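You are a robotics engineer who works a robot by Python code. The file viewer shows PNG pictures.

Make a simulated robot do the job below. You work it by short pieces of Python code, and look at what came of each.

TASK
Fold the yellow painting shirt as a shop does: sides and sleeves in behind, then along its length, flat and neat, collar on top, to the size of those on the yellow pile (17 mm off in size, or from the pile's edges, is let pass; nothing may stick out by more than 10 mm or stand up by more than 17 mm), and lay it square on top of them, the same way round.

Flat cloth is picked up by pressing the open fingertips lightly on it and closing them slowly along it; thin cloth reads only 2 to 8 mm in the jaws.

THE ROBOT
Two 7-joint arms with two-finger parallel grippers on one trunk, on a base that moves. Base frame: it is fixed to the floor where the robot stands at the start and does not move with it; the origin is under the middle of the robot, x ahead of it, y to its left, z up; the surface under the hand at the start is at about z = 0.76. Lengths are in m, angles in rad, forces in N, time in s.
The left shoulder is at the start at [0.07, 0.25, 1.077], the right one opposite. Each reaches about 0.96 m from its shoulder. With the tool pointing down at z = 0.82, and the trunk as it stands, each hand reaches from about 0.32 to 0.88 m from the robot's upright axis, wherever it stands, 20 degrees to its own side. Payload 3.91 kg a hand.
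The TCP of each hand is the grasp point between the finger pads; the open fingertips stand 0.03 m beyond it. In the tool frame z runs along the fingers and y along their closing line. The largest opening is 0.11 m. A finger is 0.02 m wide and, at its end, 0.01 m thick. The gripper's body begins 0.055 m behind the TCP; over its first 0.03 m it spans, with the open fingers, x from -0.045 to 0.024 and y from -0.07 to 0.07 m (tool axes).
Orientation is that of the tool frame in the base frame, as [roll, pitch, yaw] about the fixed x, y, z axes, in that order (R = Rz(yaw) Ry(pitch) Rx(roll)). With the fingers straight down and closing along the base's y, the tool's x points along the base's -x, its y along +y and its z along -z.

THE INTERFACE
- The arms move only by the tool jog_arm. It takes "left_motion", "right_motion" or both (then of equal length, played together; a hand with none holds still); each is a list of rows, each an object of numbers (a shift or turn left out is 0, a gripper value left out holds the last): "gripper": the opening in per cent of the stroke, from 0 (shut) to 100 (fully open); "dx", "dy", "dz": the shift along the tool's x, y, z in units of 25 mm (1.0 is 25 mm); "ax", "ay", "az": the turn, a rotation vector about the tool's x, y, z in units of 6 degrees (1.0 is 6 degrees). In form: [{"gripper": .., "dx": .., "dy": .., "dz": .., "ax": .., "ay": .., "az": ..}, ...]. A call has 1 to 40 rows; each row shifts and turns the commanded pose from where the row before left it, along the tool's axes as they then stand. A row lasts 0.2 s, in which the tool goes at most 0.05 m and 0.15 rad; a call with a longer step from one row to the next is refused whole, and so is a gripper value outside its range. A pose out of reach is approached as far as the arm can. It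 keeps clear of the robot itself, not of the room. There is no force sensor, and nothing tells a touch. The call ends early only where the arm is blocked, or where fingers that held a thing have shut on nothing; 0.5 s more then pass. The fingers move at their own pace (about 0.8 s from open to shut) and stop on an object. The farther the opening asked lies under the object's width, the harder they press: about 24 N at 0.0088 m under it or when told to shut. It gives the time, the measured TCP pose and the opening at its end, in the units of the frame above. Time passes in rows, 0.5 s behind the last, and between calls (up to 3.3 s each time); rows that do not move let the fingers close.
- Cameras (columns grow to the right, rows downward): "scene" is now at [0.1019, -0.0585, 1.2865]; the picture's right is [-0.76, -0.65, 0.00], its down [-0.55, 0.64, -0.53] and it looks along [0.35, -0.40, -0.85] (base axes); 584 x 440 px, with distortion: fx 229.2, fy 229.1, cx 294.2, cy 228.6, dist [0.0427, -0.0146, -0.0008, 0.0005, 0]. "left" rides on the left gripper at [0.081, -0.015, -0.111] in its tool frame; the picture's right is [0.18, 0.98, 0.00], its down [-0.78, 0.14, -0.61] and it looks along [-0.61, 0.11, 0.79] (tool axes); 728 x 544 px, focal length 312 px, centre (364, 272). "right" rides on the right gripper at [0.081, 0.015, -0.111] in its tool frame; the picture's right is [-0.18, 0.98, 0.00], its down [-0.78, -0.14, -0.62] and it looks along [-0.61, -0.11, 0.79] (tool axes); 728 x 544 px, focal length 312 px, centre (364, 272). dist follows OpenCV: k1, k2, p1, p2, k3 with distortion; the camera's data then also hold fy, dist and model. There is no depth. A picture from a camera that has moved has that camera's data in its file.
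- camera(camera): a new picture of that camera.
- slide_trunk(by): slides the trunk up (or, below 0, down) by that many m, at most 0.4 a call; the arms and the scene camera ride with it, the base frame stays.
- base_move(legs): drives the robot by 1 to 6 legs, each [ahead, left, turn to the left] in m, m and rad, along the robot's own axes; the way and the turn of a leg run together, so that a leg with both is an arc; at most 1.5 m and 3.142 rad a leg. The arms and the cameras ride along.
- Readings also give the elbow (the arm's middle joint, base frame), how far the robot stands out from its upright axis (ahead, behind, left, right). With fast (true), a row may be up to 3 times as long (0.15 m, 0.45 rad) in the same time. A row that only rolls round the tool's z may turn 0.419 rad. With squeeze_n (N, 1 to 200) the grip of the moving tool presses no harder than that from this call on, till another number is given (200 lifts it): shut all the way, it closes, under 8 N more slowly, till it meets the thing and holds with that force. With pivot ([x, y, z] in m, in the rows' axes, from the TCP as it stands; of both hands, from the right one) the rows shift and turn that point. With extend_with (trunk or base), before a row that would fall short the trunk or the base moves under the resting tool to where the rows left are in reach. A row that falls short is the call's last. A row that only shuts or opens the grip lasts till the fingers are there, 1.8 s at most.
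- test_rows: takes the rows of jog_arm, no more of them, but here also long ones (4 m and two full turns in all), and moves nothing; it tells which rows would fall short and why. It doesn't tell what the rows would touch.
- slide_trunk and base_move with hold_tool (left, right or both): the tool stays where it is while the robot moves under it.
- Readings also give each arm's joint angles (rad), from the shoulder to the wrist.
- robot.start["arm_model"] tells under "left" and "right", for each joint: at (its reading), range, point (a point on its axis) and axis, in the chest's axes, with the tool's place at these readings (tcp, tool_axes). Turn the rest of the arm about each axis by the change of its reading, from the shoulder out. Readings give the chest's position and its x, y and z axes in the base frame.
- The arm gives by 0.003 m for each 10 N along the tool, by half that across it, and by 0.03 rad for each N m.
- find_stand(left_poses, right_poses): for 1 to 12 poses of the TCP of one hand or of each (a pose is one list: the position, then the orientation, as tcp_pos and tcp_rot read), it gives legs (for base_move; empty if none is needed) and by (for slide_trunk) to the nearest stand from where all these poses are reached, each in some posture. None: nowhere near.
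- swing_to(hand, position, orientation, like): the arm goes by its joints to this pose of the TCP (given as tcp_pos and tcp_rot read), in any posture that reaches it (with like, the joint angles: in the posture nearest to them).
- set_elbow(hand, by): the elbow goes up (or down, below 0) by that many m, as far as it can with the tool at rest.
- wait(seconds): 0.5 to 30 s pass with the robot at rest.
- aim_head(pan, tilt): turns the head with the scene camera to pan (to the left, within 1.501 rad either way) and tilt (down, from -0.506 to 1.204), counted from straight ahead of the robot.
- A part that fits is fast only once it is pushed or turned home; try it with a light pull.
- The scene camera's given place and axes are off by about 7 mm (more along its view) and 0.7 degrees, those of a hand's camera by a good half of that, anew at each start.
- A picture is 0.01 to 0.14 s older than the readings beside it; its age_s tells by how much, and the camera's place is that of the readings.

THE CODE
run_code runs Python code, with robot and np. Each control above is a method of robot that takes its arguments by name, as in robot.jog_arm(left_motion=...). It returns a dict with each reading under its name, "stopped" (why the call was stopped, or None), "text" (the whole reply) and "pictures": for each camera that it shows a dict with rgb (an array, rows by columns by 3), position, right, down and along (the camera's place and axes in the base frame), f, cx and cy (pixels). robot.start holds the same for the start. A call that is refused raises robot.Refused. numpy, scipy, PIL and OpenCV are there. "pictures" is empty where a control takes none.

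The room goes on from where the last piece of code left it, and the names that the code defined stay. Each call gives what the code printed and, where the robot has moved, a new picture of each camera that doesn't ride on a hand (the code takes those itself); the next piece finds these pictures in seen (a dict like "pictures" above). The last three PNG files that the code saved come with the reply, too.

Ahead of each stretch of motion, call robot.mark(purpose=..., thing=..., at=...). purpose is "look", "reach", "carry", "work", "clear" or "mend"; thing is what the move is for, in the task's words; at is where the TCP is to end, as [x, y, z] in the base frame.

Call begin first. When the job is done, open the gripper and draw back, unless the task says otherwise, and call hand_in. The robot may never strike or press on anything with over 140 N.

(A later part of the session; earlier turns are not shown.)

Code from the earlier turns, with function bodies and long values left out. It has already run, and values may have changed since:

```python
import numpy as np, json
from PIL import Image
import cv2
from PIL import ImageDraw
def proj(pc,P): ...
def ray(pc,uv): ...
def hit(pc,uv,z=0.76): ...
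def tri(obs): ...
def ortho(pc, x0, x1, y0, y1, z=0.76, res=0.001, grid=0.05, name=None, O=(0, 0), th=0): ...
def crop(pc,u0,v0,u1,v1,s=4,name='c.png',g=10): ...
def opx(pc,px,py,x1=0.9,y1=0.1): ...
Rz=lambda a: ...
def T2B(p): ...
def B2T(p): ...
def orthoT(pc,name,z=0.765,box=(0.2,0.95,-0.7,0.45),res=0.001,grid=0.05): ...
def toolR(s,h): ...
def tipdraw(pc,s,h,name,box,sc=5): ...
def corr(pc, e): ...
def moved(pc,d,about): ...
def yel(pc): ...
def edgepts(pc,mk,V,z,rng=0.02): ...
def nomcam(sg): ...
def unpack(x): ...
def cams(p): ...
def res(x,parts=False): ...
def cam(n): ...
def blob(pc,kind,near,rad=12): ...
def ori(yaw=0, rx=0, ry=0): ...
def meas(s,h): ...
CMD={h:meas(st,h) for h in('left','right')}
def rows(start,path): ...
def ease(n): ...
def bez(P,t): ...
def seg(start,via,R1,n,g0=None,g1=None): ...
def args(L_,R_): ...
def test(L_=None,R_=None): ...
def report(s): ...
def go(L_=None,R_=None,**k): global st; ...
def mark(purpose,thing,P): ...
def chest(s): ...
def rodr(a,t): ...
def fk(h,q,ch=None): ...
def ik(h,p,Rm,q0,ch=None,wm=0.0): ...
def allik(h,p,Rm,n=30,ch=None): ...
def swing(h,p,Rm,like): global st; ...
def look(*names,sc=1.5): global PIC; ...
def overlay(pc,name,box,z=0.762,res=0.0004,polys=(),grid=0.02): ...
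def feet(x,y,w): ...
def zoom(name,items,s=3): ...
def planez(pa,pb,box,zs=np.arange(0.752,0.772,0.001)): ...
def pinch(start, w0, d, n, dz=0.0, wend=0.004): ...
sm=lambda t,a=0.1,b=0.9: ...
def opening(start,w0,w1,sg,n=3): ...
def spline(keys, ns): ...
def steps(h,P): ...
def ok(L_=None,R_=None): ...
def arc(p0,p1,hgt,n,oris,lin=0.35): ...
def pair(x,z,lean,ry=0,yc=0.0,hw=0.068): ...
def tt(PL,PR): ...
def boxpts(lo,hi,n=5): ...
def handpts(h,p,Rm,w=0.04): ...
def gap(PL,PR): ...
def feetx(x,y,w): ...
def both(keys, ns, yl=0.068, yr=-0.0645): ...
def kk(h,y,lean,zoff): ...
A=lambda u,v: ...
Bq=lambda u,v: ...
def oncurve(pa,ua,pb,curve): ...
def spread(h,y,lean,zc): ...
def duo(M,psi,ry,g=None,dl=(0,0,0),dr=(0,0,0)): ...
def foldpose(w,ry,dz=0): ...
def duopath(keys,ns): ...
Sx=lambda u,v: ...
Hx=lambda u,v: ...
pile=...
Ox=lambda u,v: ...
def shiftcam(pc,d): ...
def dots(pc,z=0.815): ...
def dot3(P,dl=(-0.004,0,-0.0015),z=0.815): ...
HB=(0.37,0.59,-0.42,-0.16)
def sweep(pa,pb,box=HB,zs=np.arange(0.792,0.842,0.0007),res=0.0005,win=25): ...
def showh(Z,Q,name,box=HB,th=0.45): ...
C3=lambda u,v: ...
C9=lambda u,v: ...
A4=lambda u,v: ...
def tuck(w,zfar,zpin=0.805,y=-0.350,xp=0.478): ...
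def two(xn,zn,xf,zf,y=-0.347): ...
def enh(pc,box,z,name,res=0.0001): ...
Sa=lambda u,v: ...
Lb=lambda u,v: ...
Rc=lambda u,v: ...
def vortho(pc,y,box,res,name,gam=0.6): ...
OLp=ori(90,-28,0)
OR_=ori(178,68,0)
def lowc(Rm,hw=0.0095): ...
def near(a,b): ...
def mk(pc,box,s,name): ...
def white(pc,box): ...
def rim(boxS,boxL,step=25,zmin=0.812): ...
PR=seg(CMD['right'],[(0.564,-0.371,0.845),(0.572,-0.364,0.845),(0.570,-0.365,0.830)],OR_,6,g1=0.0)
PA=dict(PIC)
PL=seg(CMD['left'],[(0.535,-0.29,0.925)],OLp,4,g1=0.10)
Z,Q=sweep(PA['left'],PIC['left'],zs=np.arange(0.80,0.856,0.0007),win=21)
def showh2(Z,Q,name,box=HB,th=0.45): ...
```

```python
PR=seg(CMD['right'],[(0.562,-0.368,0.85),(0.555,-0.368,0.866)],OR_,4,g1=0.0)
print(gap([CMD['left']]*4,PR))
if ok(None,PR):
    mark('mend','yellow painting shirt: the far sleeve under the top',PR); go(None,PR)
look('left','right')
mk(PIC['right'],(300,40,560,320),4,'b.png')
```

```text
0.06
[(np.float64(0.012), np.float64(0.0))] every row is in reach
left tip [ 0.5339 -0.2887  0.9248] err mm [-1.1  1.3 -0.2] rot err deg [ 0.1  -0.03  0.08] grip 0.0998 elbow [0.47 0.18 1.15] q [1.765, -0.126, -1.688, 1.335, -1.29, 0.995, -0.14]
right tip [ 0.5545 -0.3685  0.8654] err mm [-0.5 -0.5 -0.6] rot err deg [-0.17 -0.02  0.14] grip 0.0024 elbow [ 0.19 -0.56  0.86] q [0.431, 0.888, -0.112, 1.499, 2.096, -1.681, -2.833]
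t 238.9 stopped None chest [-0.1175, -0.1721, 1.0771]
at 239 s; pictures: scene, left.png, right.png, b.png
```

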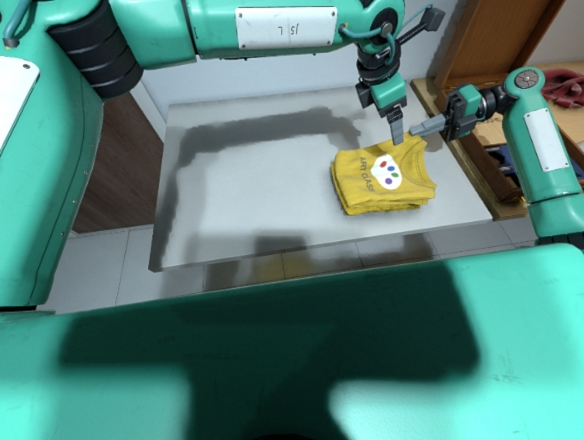

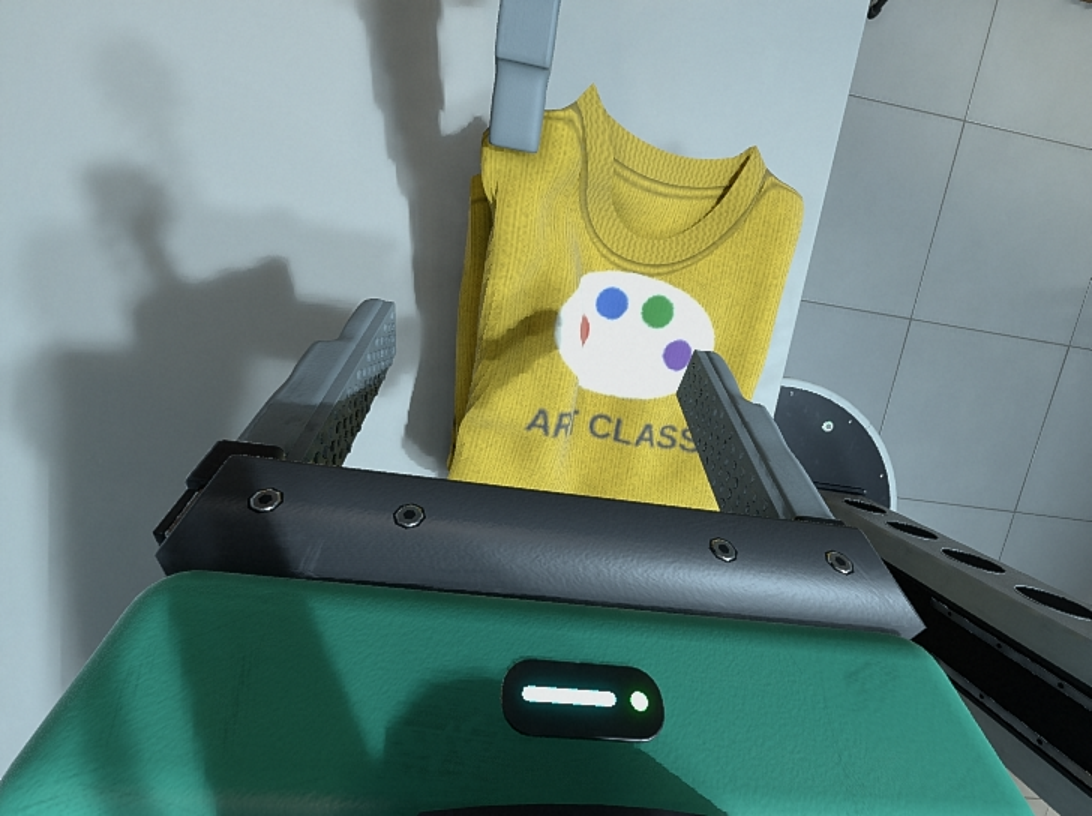

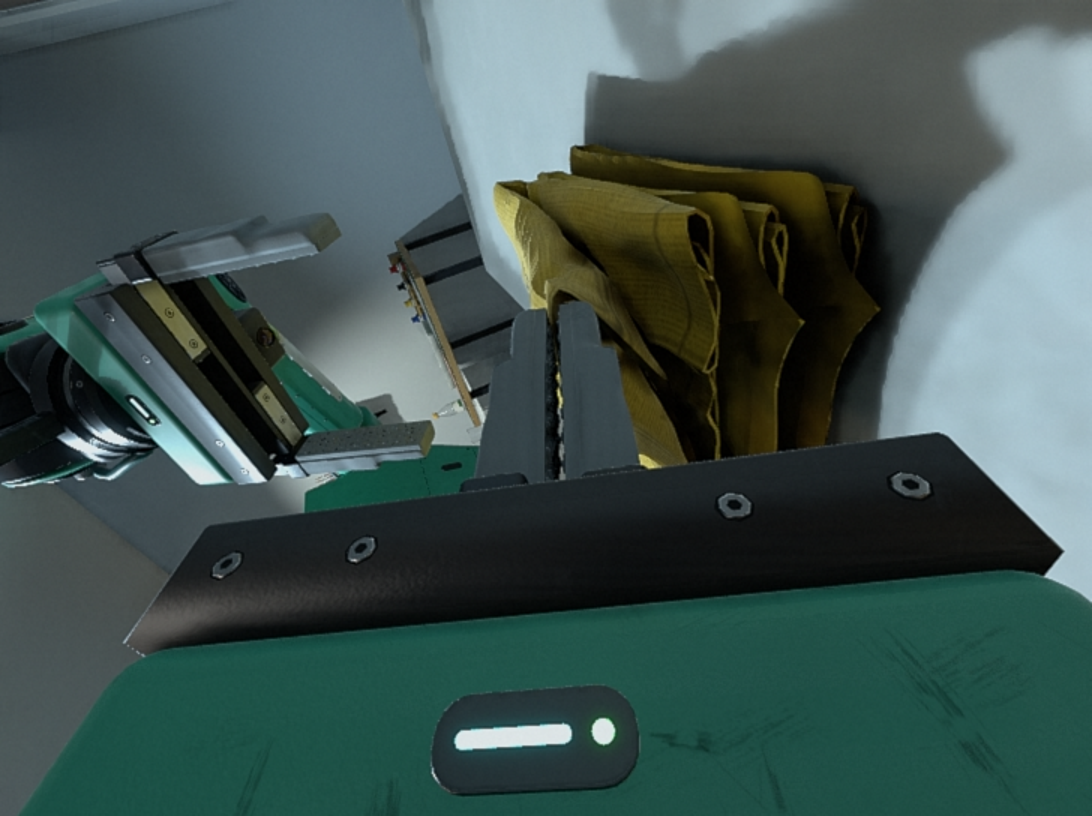

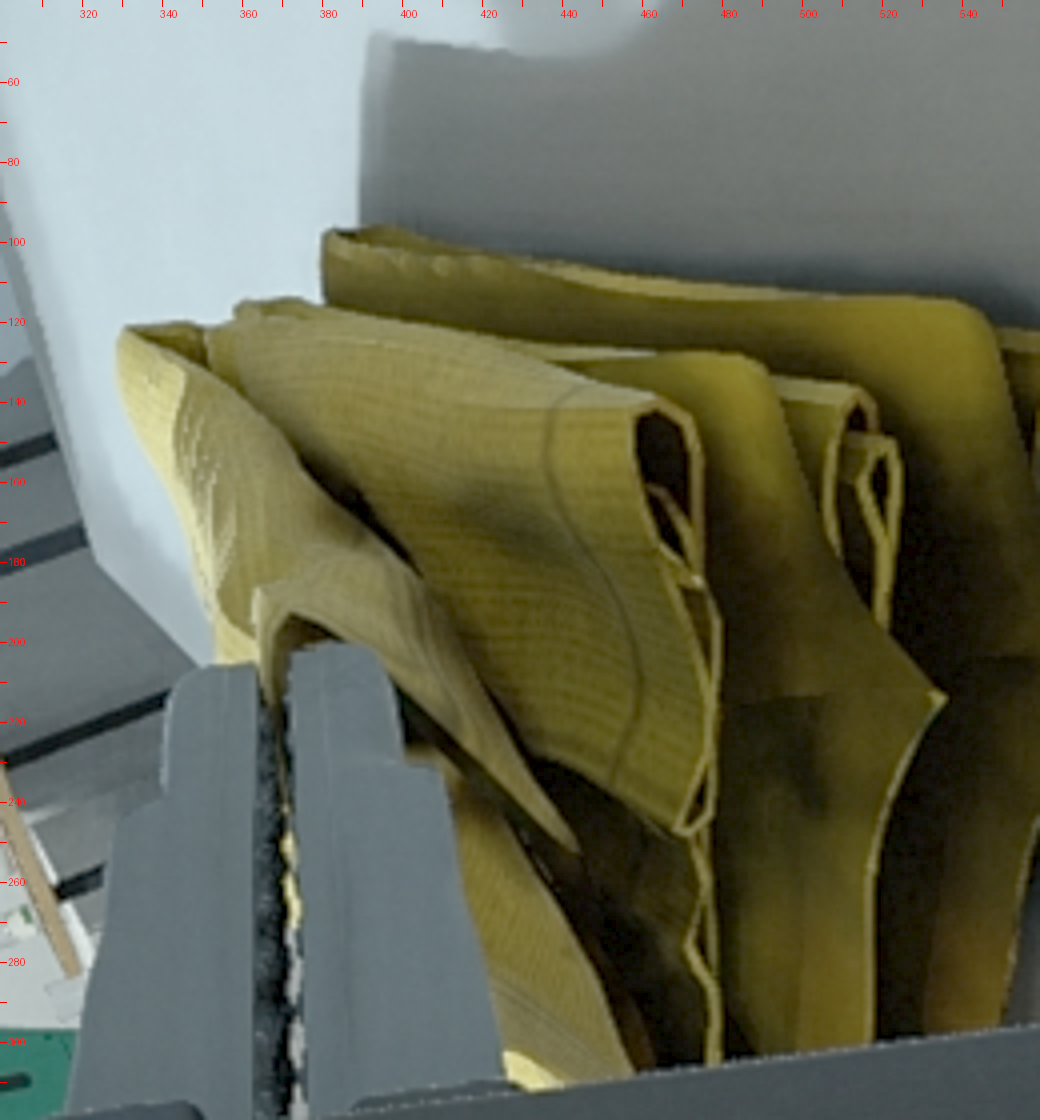

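```python
look()
print({h:(CMD[h][0].round(4)) for h in CMD}, B2T(PIC['right']['position']).round(3))
# average several pictures to see into the shadow
ims=[cam('right')['rgb'].astype(np.float32) for _ in range(8)]
pr=dict(PIC['right']); pr['rgb']=np.clip(np.mean(ims,0),0,255).astype(np.uint8)
A=np.mean(ims,0)[110:310,320:500]; A=cv2.resize(A,None,fx=5.5,fy=5.5,interpolation=cv2.INTER_CUBIC)
Image.fromarray((255*np.clip(A/170,0,1)**0.5).astype(np.uint8)).save('a.png')
vortho(pr,-0.34,(0.45,0.60,0.79,0.88),0.00014,'v.png',gam=0.45)
```

```text
{'left': array([ 0.535, -0.29 ,  0.925]), 'right': array([ 0.555, -0.368,  0.866])} [ 0.624 -0.493  0.903]
at 239 s; pictures: a.png, v.png
```

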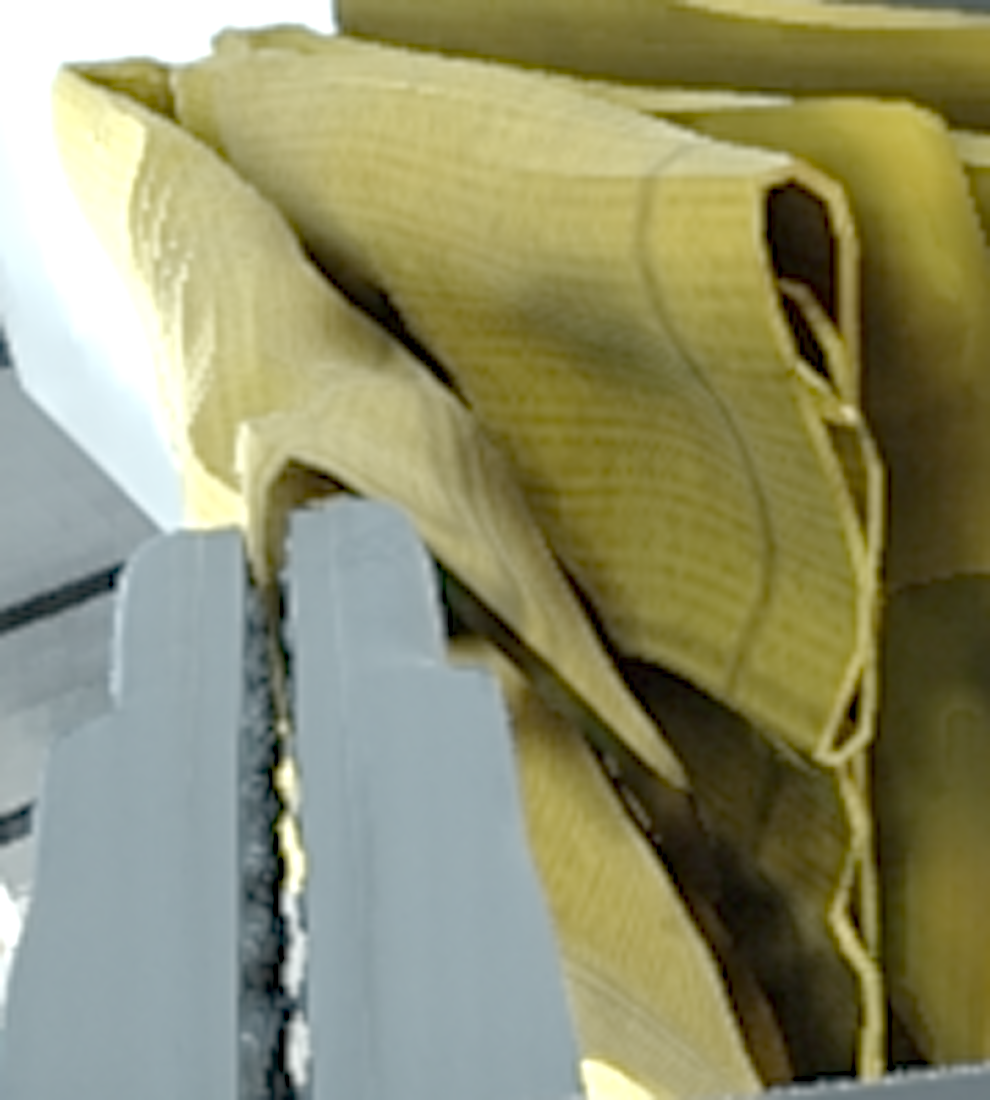

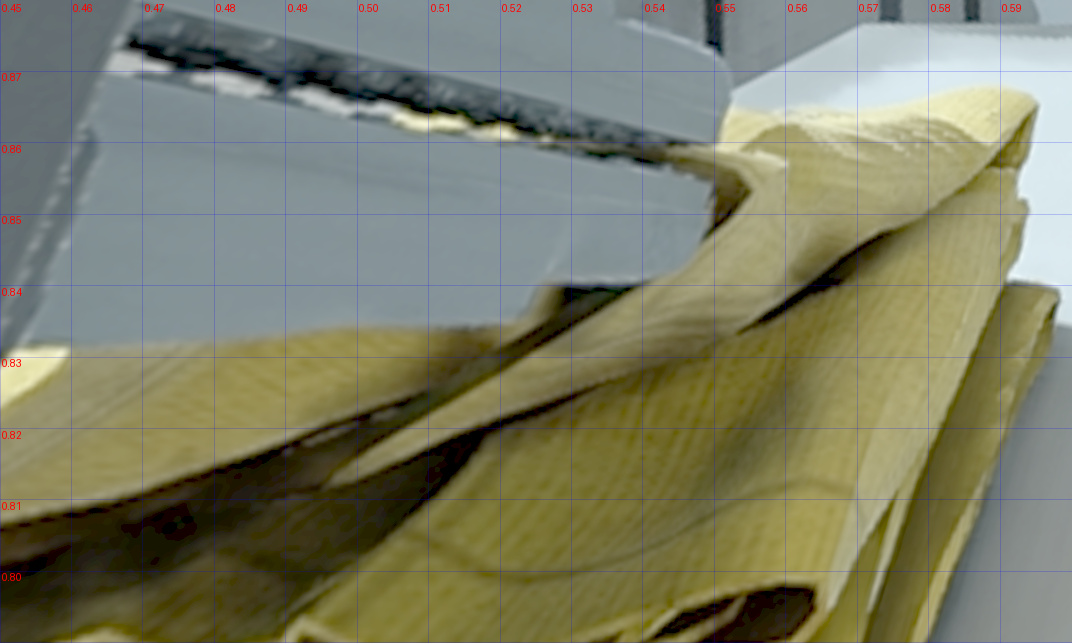

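```python
c=lowc(OLp); c[0]=0
a=np.array([0.538,-0.285,0.8265])-c; e=a+[0.011,0,0]
PR=seg(CMD['right'],[(0.564,-0.367,0.852),(0.565,-0.366,0.829)],OR_,5,g1=0.0)
PL=seg(CMD['left'],[a+[0,0,0.04],a],OLp,8,g1=0.0)
for i,g in enumerate((0.08,0.055,0.03,0.01)): PL[i]=(PL[i][0],PL[i][1],g)
PL+=seg((a,OLp),[e],OLp,4,g1=0.0)
PR+=[PR[-1]]*(len(PL)-len(PR))
print([near(p,q)[0] for p,q in zip(PL,PR)])
if ok(PL,PR):
    mark('mend','yellow painting shirt: smooth the hump on top outward',PL); go(PL,PR)
look('left','right')
overlay(PIC['left'],'o.png',(0.42,0.60,-0.42,-0.24),z=0.825,res=0.0002,polys=pile,grid=0.01)
```

```text
[0.071, 0.068, 0.064, 0.061, 0.058, 0.055, 0.056, 0.057, 0.057, 0.057, 0.057, 0.057]
[(np.float64(0.015), np.float64(0.0)), (np.float64(0.01), np.float64(0.0))] every row is in reach
left tip [ 0.5476 -0.2929  0.8314] err mm [-1.4  0.9  0.2] rot err deg [ 0.33 -0.18 -0.01] grip 0.0 elbow [0.47 0.17 1.1 ] q [1.63, -0.157, -1.778, 1.272, -1.37, 0.901, -0.182]
right tip [ 0.5645 -0.3661  0.8286] err mm [-0.5 -0.1 -0.4] rot err deg [-0.17 -0.02  0.14] grip 0.0024 elbow [ 0.2  -0.54  0.84] q [0.428, 0.846, -0.138, 1.435, 2.047, -1.681, -2.902]
t 241.8 stopped None chest [-0.1175, -0.1721, 1.0771]
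at 242 s; pictures: scene, left.png, right.png, o.png
```

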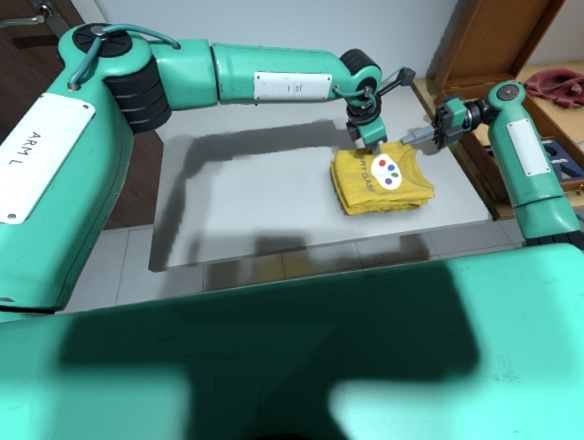

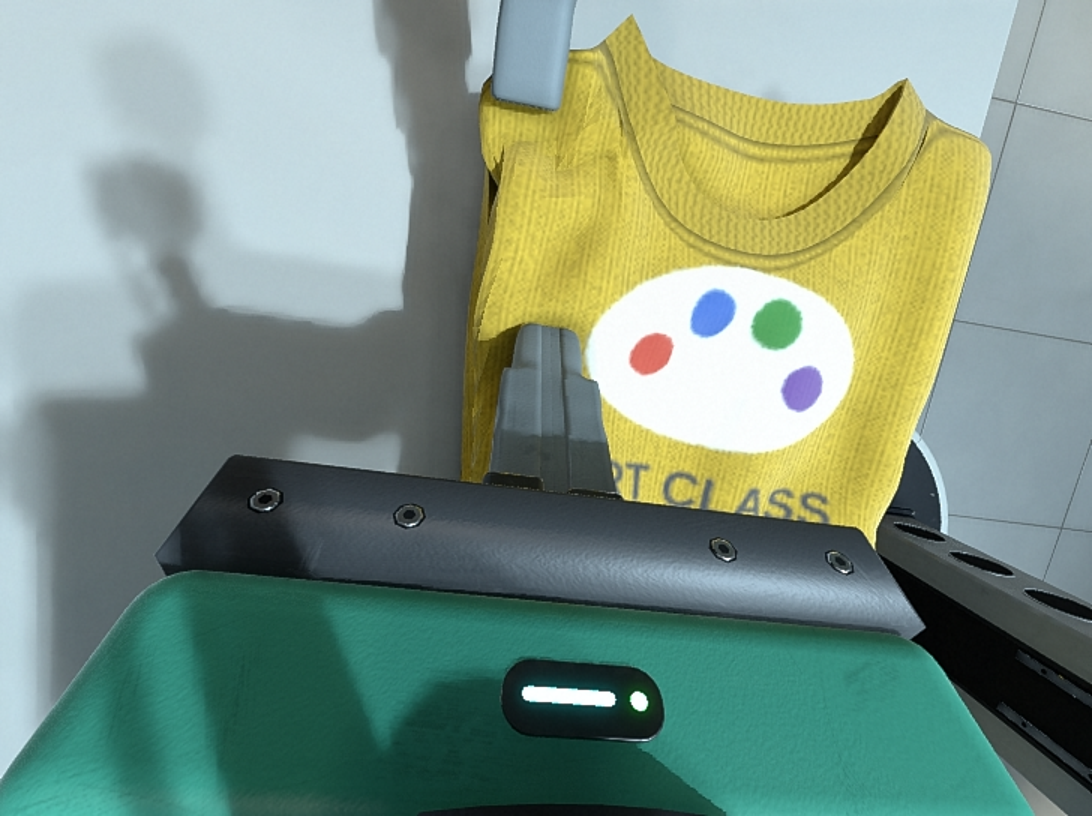

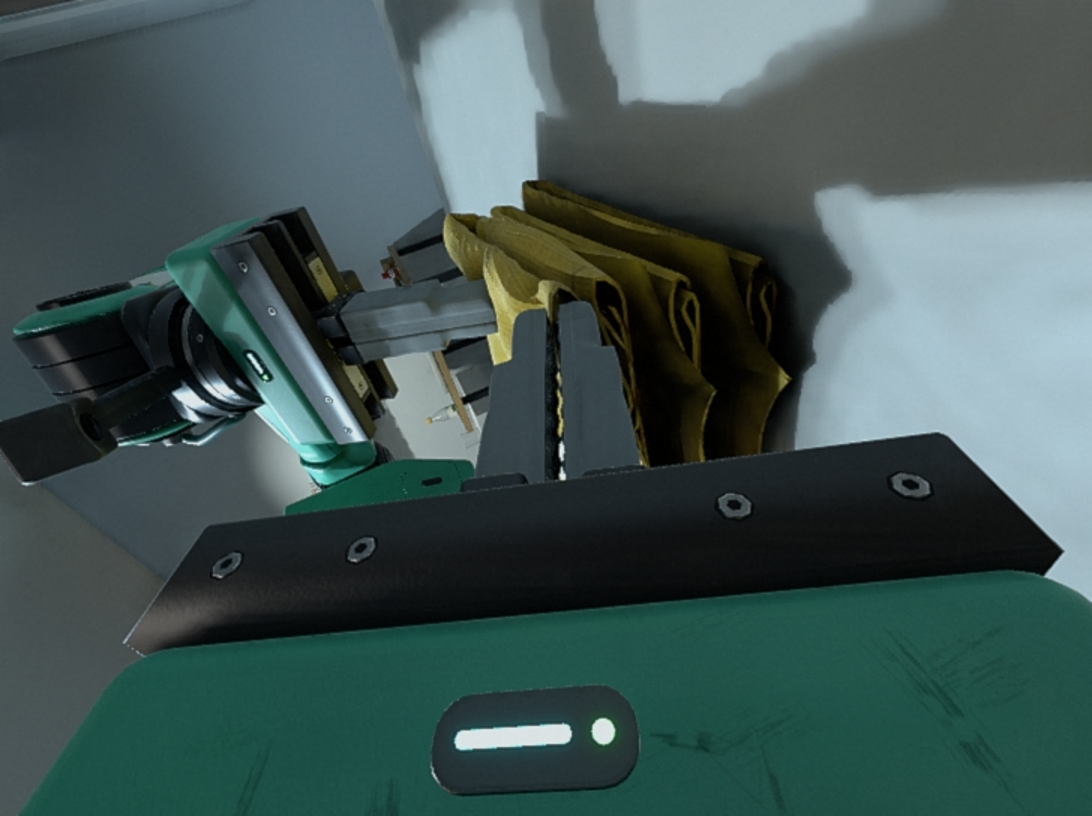

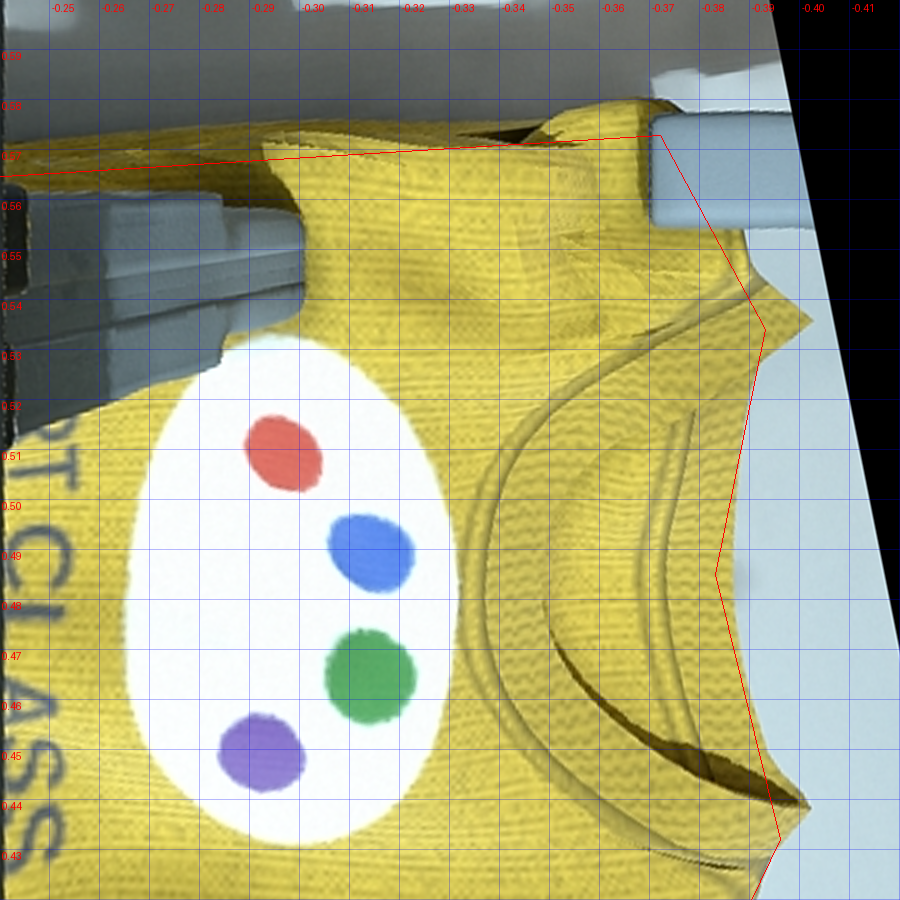

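```python
p0=CMD['left'][0]
PL=seg(CMD['left'],[p0+[0.001,0,0.03],(0.545,-0.275,0.905)],OLp,6,g1=0.10)
for i,g in enumerate((0.0,0.0,0.02,0.05,0.08)): PL[i]=(PL[i][0],PL[i][1],g)
if ok(PL):
    mark('clear','yellow painting shirt: the top',PL); go(PL)
look('left'); PA=dict(PIC)
overlay(PIC['left'],'o.png',(0.37,0.60,-0.42,-0.2),z=0.825,res=0.00025,polys=pile,grid=0.01)
mk(PIC['right'],(280,100,460,280),5,'b.png')
dot3(PIC)
```

```text
[(np.float64(0.017), np.float64(0.0))] every row is in reach
left tip [ 0.5441 -0.2734  0.9061] err mm [-0.9  1.6  1.1] rot err deg [-0.13 -0.08 -0.01] grip 0.1001 elbow [0.47 0.2  1.14] q [1.73, -0.089, -1.698, 1.356, -1.318, 0.979, -0.157]
right tip [ 0.5645 -0.366   0.8286] err mm [-0.5  0.  -0.4] rot err deg [-0.17 -0.02  0.14] grip 0.0024 elbow [ 0.2  -0.54  0.84] q [0.428, 0.846, -0.138, 1.433, 2.047, -1.682, -2.904]
t 247.0 stopped None chest [-0.1175, -0.1719, 1.077]
red [ 0.5043 -0.2988  0.825 ] [0.  0.1]
blue [ 0.487  -0.3155  0.8207] [0.  0.1]
green [ 0.4802 -0.3099  0.8198] [ 6.3 25.6 42.4]
purple [ 0.4474 -0.2936  0.8267] [0.2 0.7]
at 247 s; pictures: scene, left.png, o.png, b.png
```

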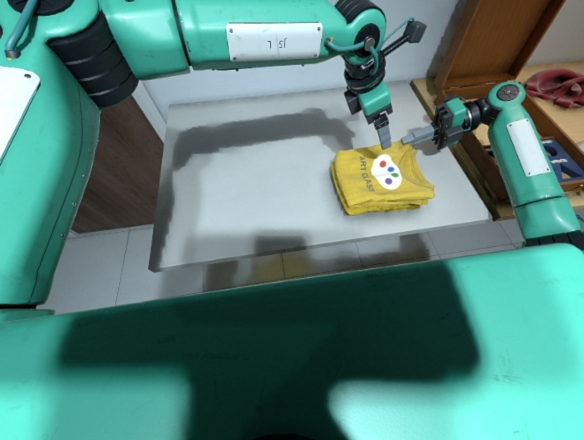

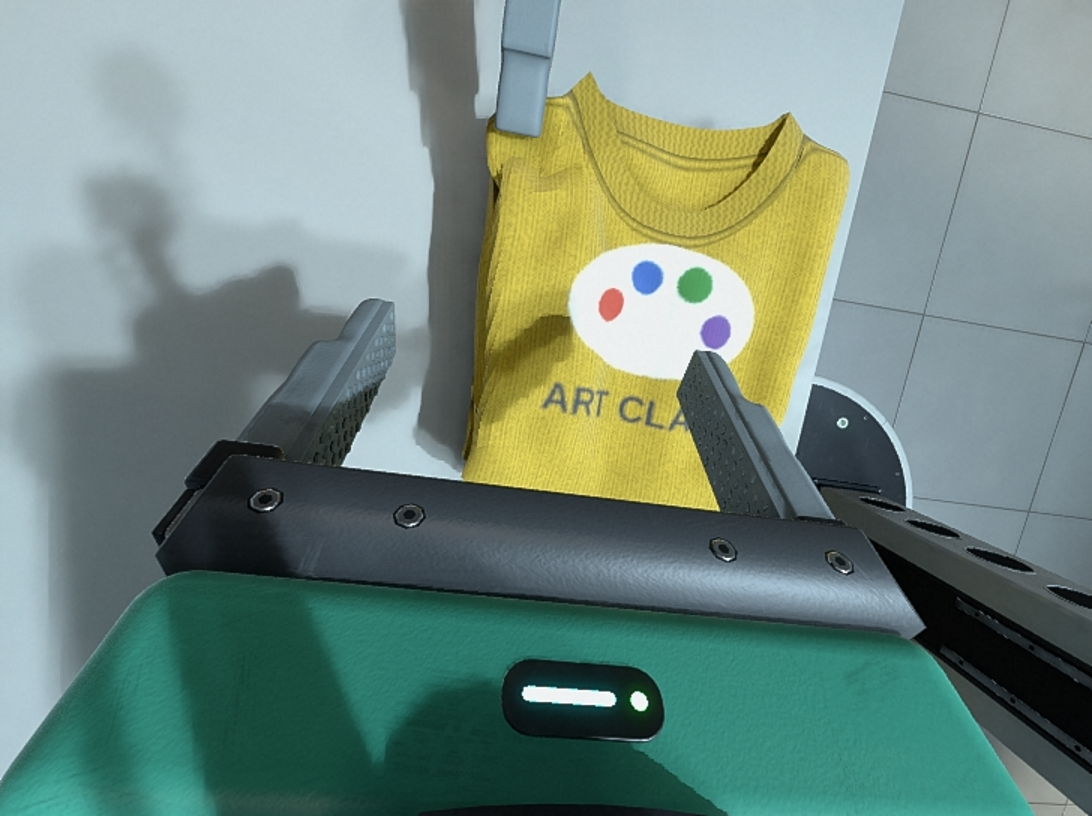

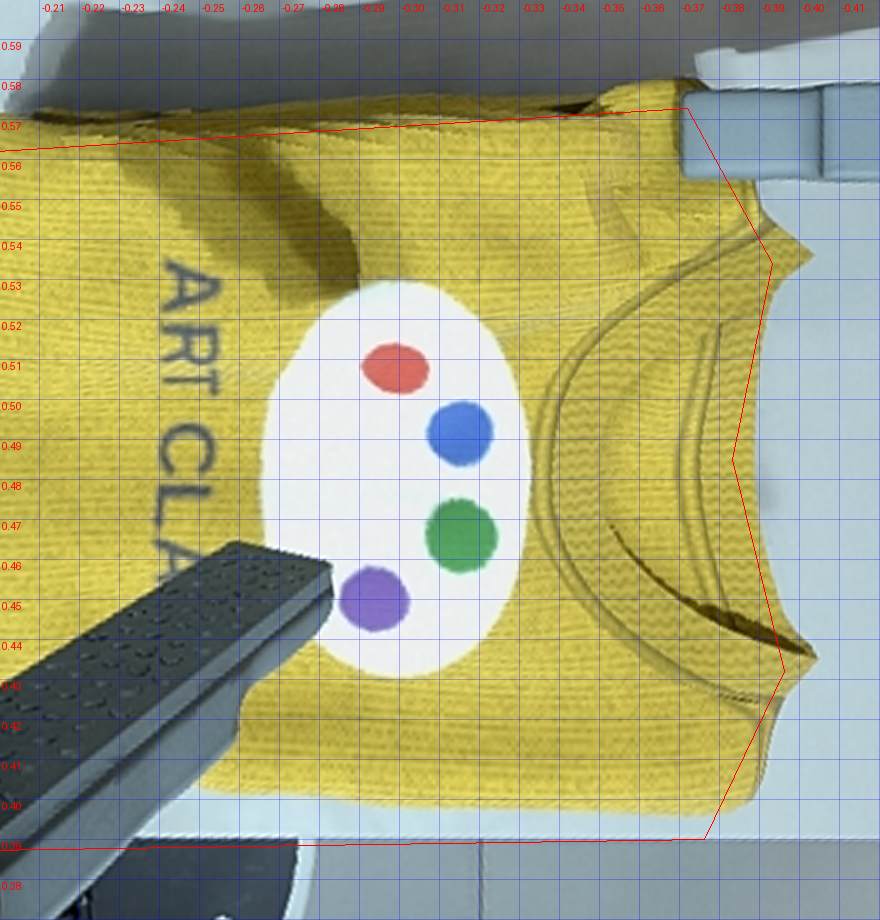

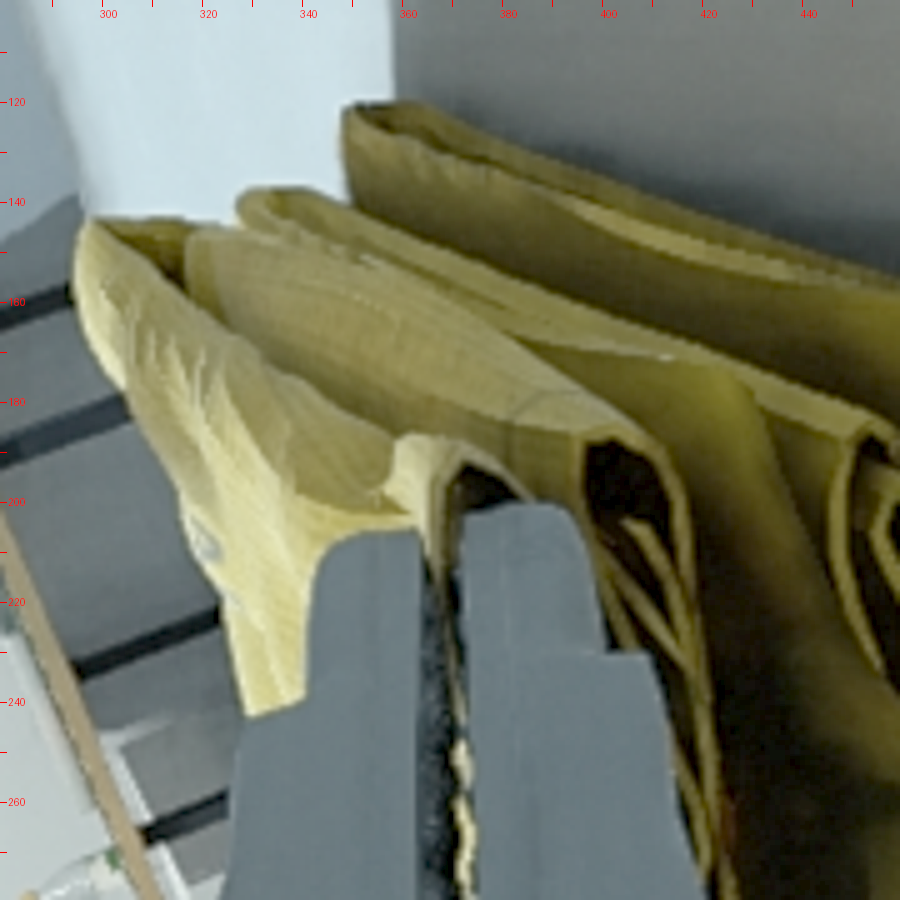

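```python
q=CMD['right'][0]; up=-OR_[:,1]
PR=[(q+up*0.004,OR_,0.010),(q+up*0.007,OR_,0.016),(q+up*0.007,OR_,0.016)]
q2=PR[-1][0]
PR+=seg((q2,OR_),[(0.565,-0.425,0.833),(0.55,-0.445,0.838),(0.41,-0.44,0.838)],OR_,10,g1=0.026)
PR[3]=(PR[3][0],OR_,0.016); PR[4]=(PR[4][0],OR_,0.018)
PL=[(CMD['left'][0],OLp,0.10)]*3+seg(CMD['left'],[(0.51,-0.25,0.915)],ori(90,-20,0),6,g1=0.108); PL+=[PL[-1]]*4
print(np.array([p[0] for p in PR]).round(3))
if ok(PL,PR):
    mark('mend','yellow painting shirt: near shoulder',PR); go(PL,PR)
look('left','right')
vortho(PIC['right'],-0.372,(0.37,0.50,0.78,0.86),0.00013,'v.png')
```

```text
[[ 0.565 -0.365  0.833]
 [ 0.565 -0.363  0.835]
 [ 0.565 -0.363  0.835]
 [ 0.565 -0.374  0.835]
 [ 0.564 -0.388  0.835]
 [ 0.56  -0.402  0.835]
 [ 0.553 -0.416  0.835]
 [ 0.54  -0.427  0.836]
 [ 0.52  -0.434  0.837]
 [ 0.494 -0.439  0.837]
 [ 0.464 -0.441  0.838]
 [ 0.435 -0.441  0.838]
 [ 0.41  -0.44   0.838]]
[(np.float64(0.009), np.float64(0.029)), (np.float64(0.03), np.float64(0.0))] every row is in reach
left tip [ 0.5093 -0.249   0.9152] err mm [-0.7  1.   0.2] rot err deg [-0.17  0.09  0.2 ] grip 0.1081 elbow [0.47 0.2  1.17] q [1.819, -0.091, -1.726, 1.447, -1.281, 1.075, -0.063]
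right tip [ 0.4092 -0.4401  0.8381] err mm [-0.8 -0.1  0.1] rot err deg [-0.    0.04 -0.26] grip 0.0262 elbow [ 0.04 -0.59  0.88] q [-0.227, 1.023, 0.375, 1.696, 2.248, -1.714, -2.995]
t 250.0 stopped None chest [-0.1181, -0.172, 1.0764]
at 250 s; pictures: scene, left.png, right.png, v.png
```

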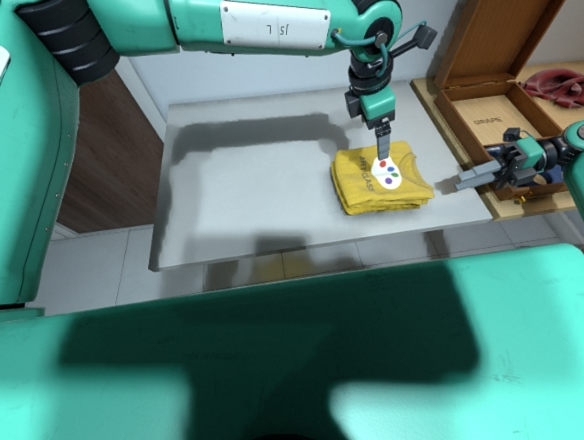

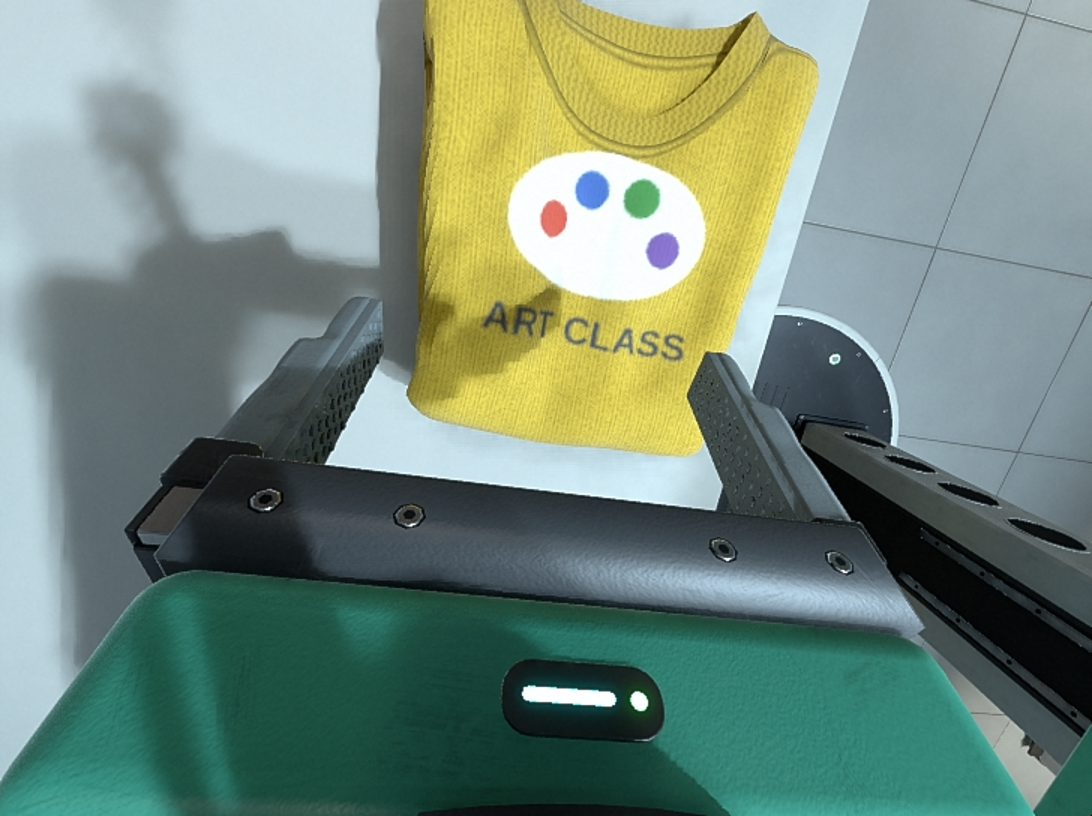

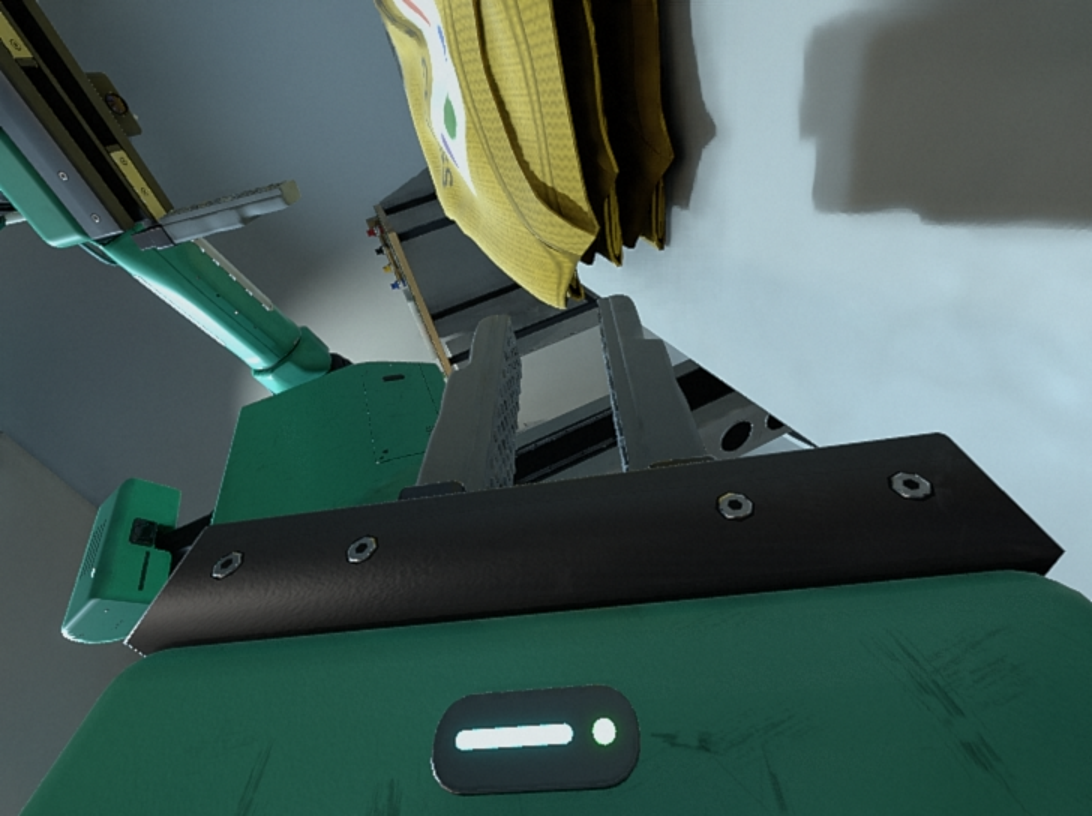

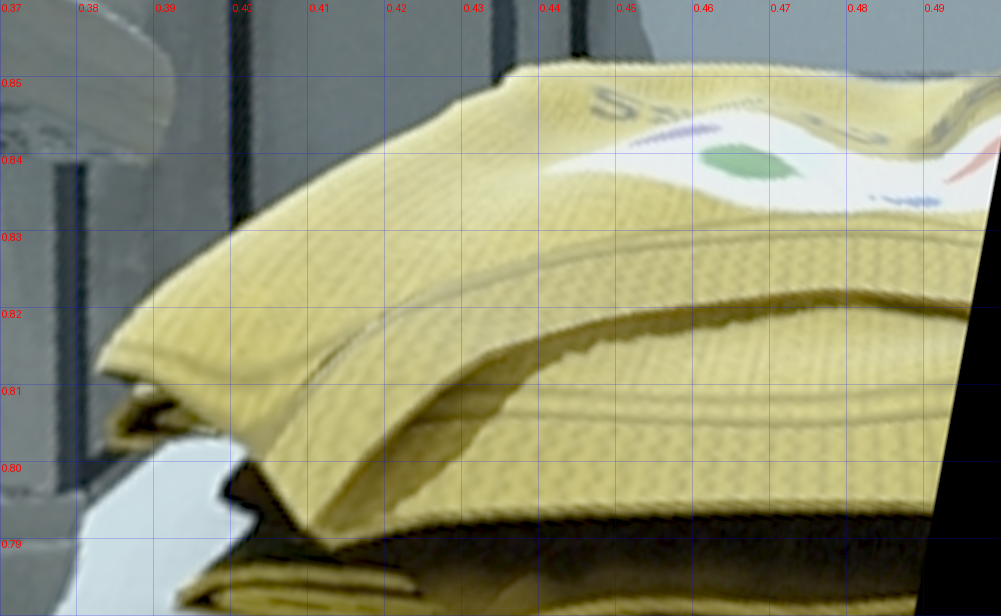

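```python
Z,Q=sweep(PA['left'],PIC['left'],zs=np.arange(0.80,0.85,0.0007),win=21); showh2(Z,Q,'h.png')
mk(PIC['right'],(350,120,470,220),8,'b.png')
crop(PIC['scene'],315,130,455,230,s=7,name='c.png',g=10)
print({k:B2T(v['position']).round(3) for k,v in PIC.items()})
```

```text
[ 0.7 16.8 24.5 30.1 39.9] 0.5166783216783217
{'scene': array([ 0.124, -0.009,  1.282]), 'left': array([ 0.524, -0.275,  1.074]), 'right': array([ 0.478, -0.566,  0.875])}
at 250 s; pictures: h.png, b.png, c.png
```

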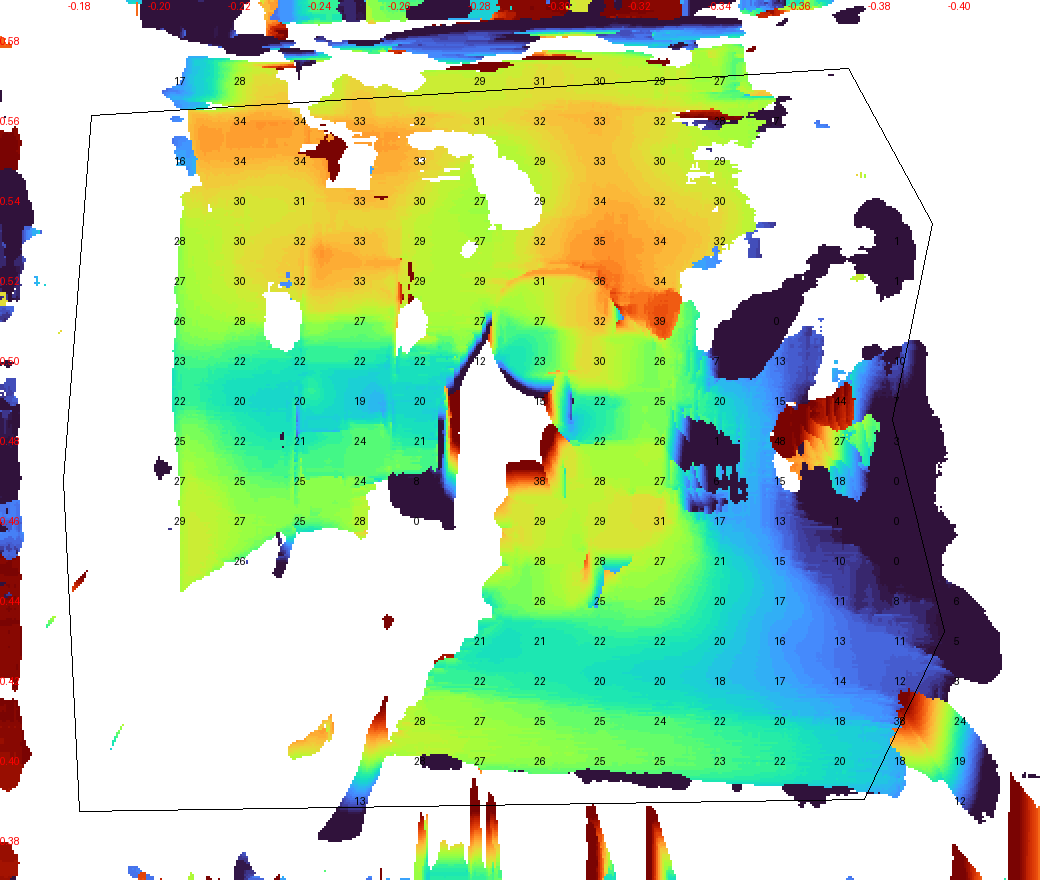

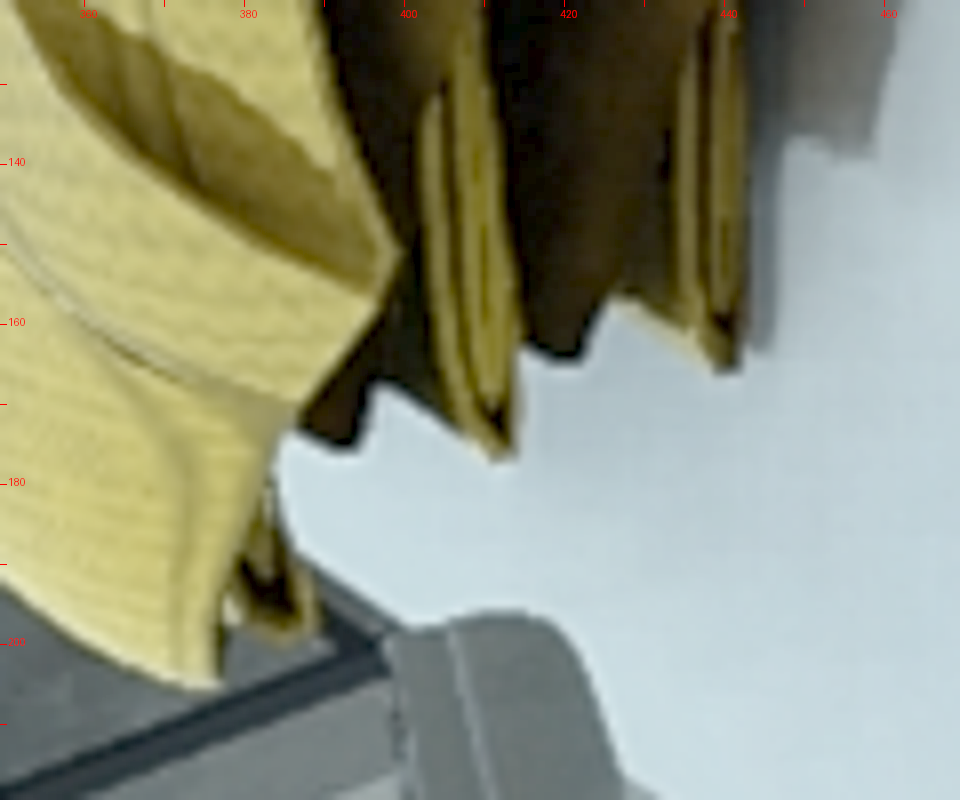

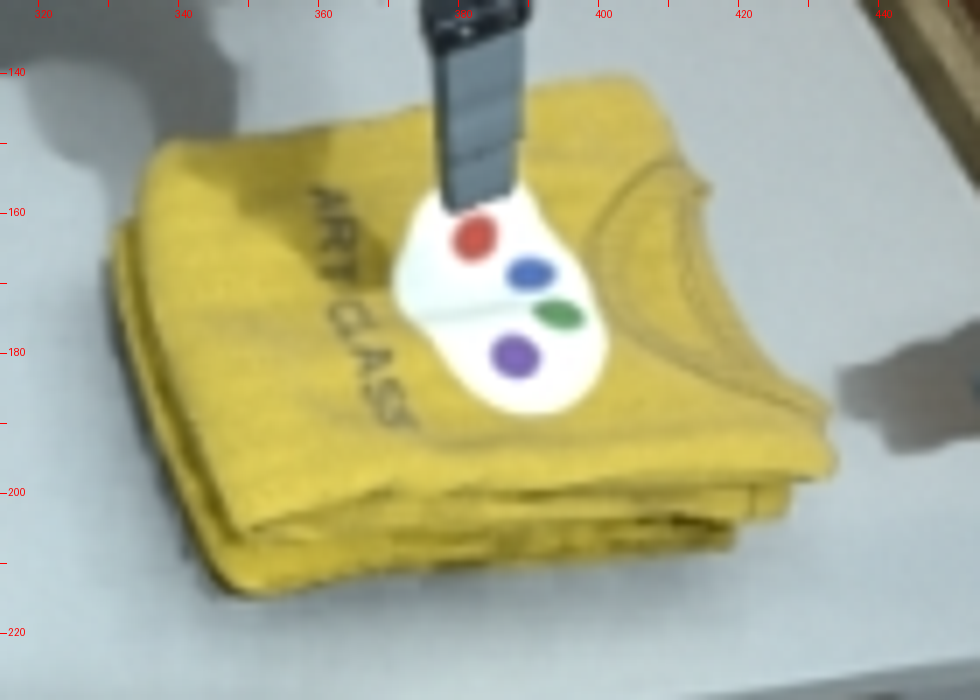

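```python
S,R_,L_=PIC['scene'],PIC['right'],PIC['left']
def t2(name,*obs):
    X,e=tri([(c,np.array(uv,float)) for c,uv in obs]); print(name,B2T(X).round(4),np.round(e,1))
t2('top near shoulder',(R_,(375.5,205)),(S,(433,196.5)))
t2('top near shoulder L',(R_,(375.5,205)),(L_,(544,42)))
t2('hem near corner',(R_,(385,199.3)),(S,(426.5,201.5)))
t2('near collar tip',(R_,(399,151.5)),(L_,(503,8)))
t2('near collar tip S',(R_,(399,151.5)),(S,(432.5,188.5)))
t2('pile hem near',(R_,(411.5,177)),(S,(418.5,207.5)))
overlay(L_,'o.png',(0.37,0.60,-0.42,-0.15),z=0.822,res=0.00027,polys=pile,grid=0.01)
```

```text
top near shoulder [ 0.3901 -0.3874  0.8177] [0.7 0.2]
top near shoulder L [ 0.3931 -0.3898  0.818 ] [2.2 2.2]
hem near corner [ 0.3855 -0.3754  0.8062] [0.9 0.3]
near collar tip [ 0.4256 -0.4093  0.8056] [0.4 0.3]
near collar tip S [ 0.4227 -0.4073  0.804 ] [3.7 0.8]
pile hem near [ 0.3882 -0.368   0.7798] [4.1 1.2]
at 250 s; pictures: o.png
```

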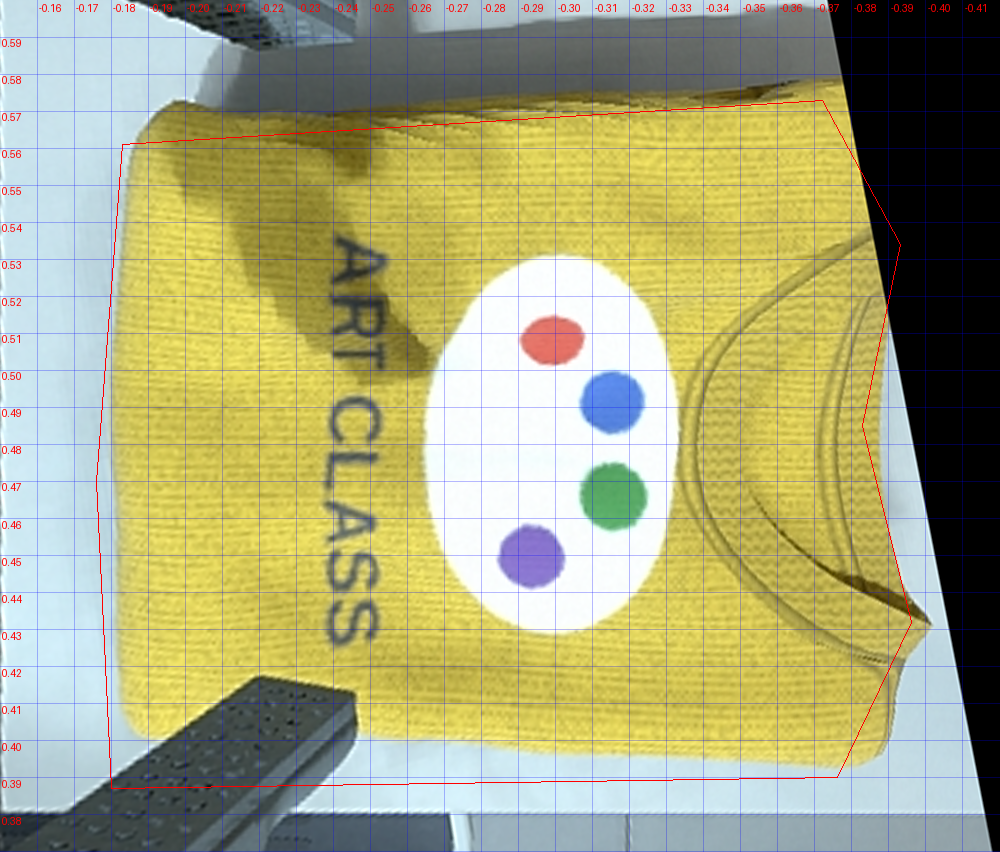

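```python
ims=[cam('scene')['rgb'].astype(np.float32) for _ in range(8)]
ps=dict(PIC['scene']); ps['rgb']=np.clip(np.mean(ims,0),0,255).astype(np.uint8)
crop(ps,335,180,445,222,s=10,name='c.png',g=10)
overlay(ps,'o.png',(0.36,0.44,-0.42,-0.16),z=0.807,res=0.00025,polys=pile,grid=0.01)
overlay(ps,'o2.png',(0.36,0.44,-0.42,-0.16),z=0.821,res=0.00025,polys=pile,grid=0.01)
```

```text
at 250 s; pictures: c.png, o.png, o2.png
```

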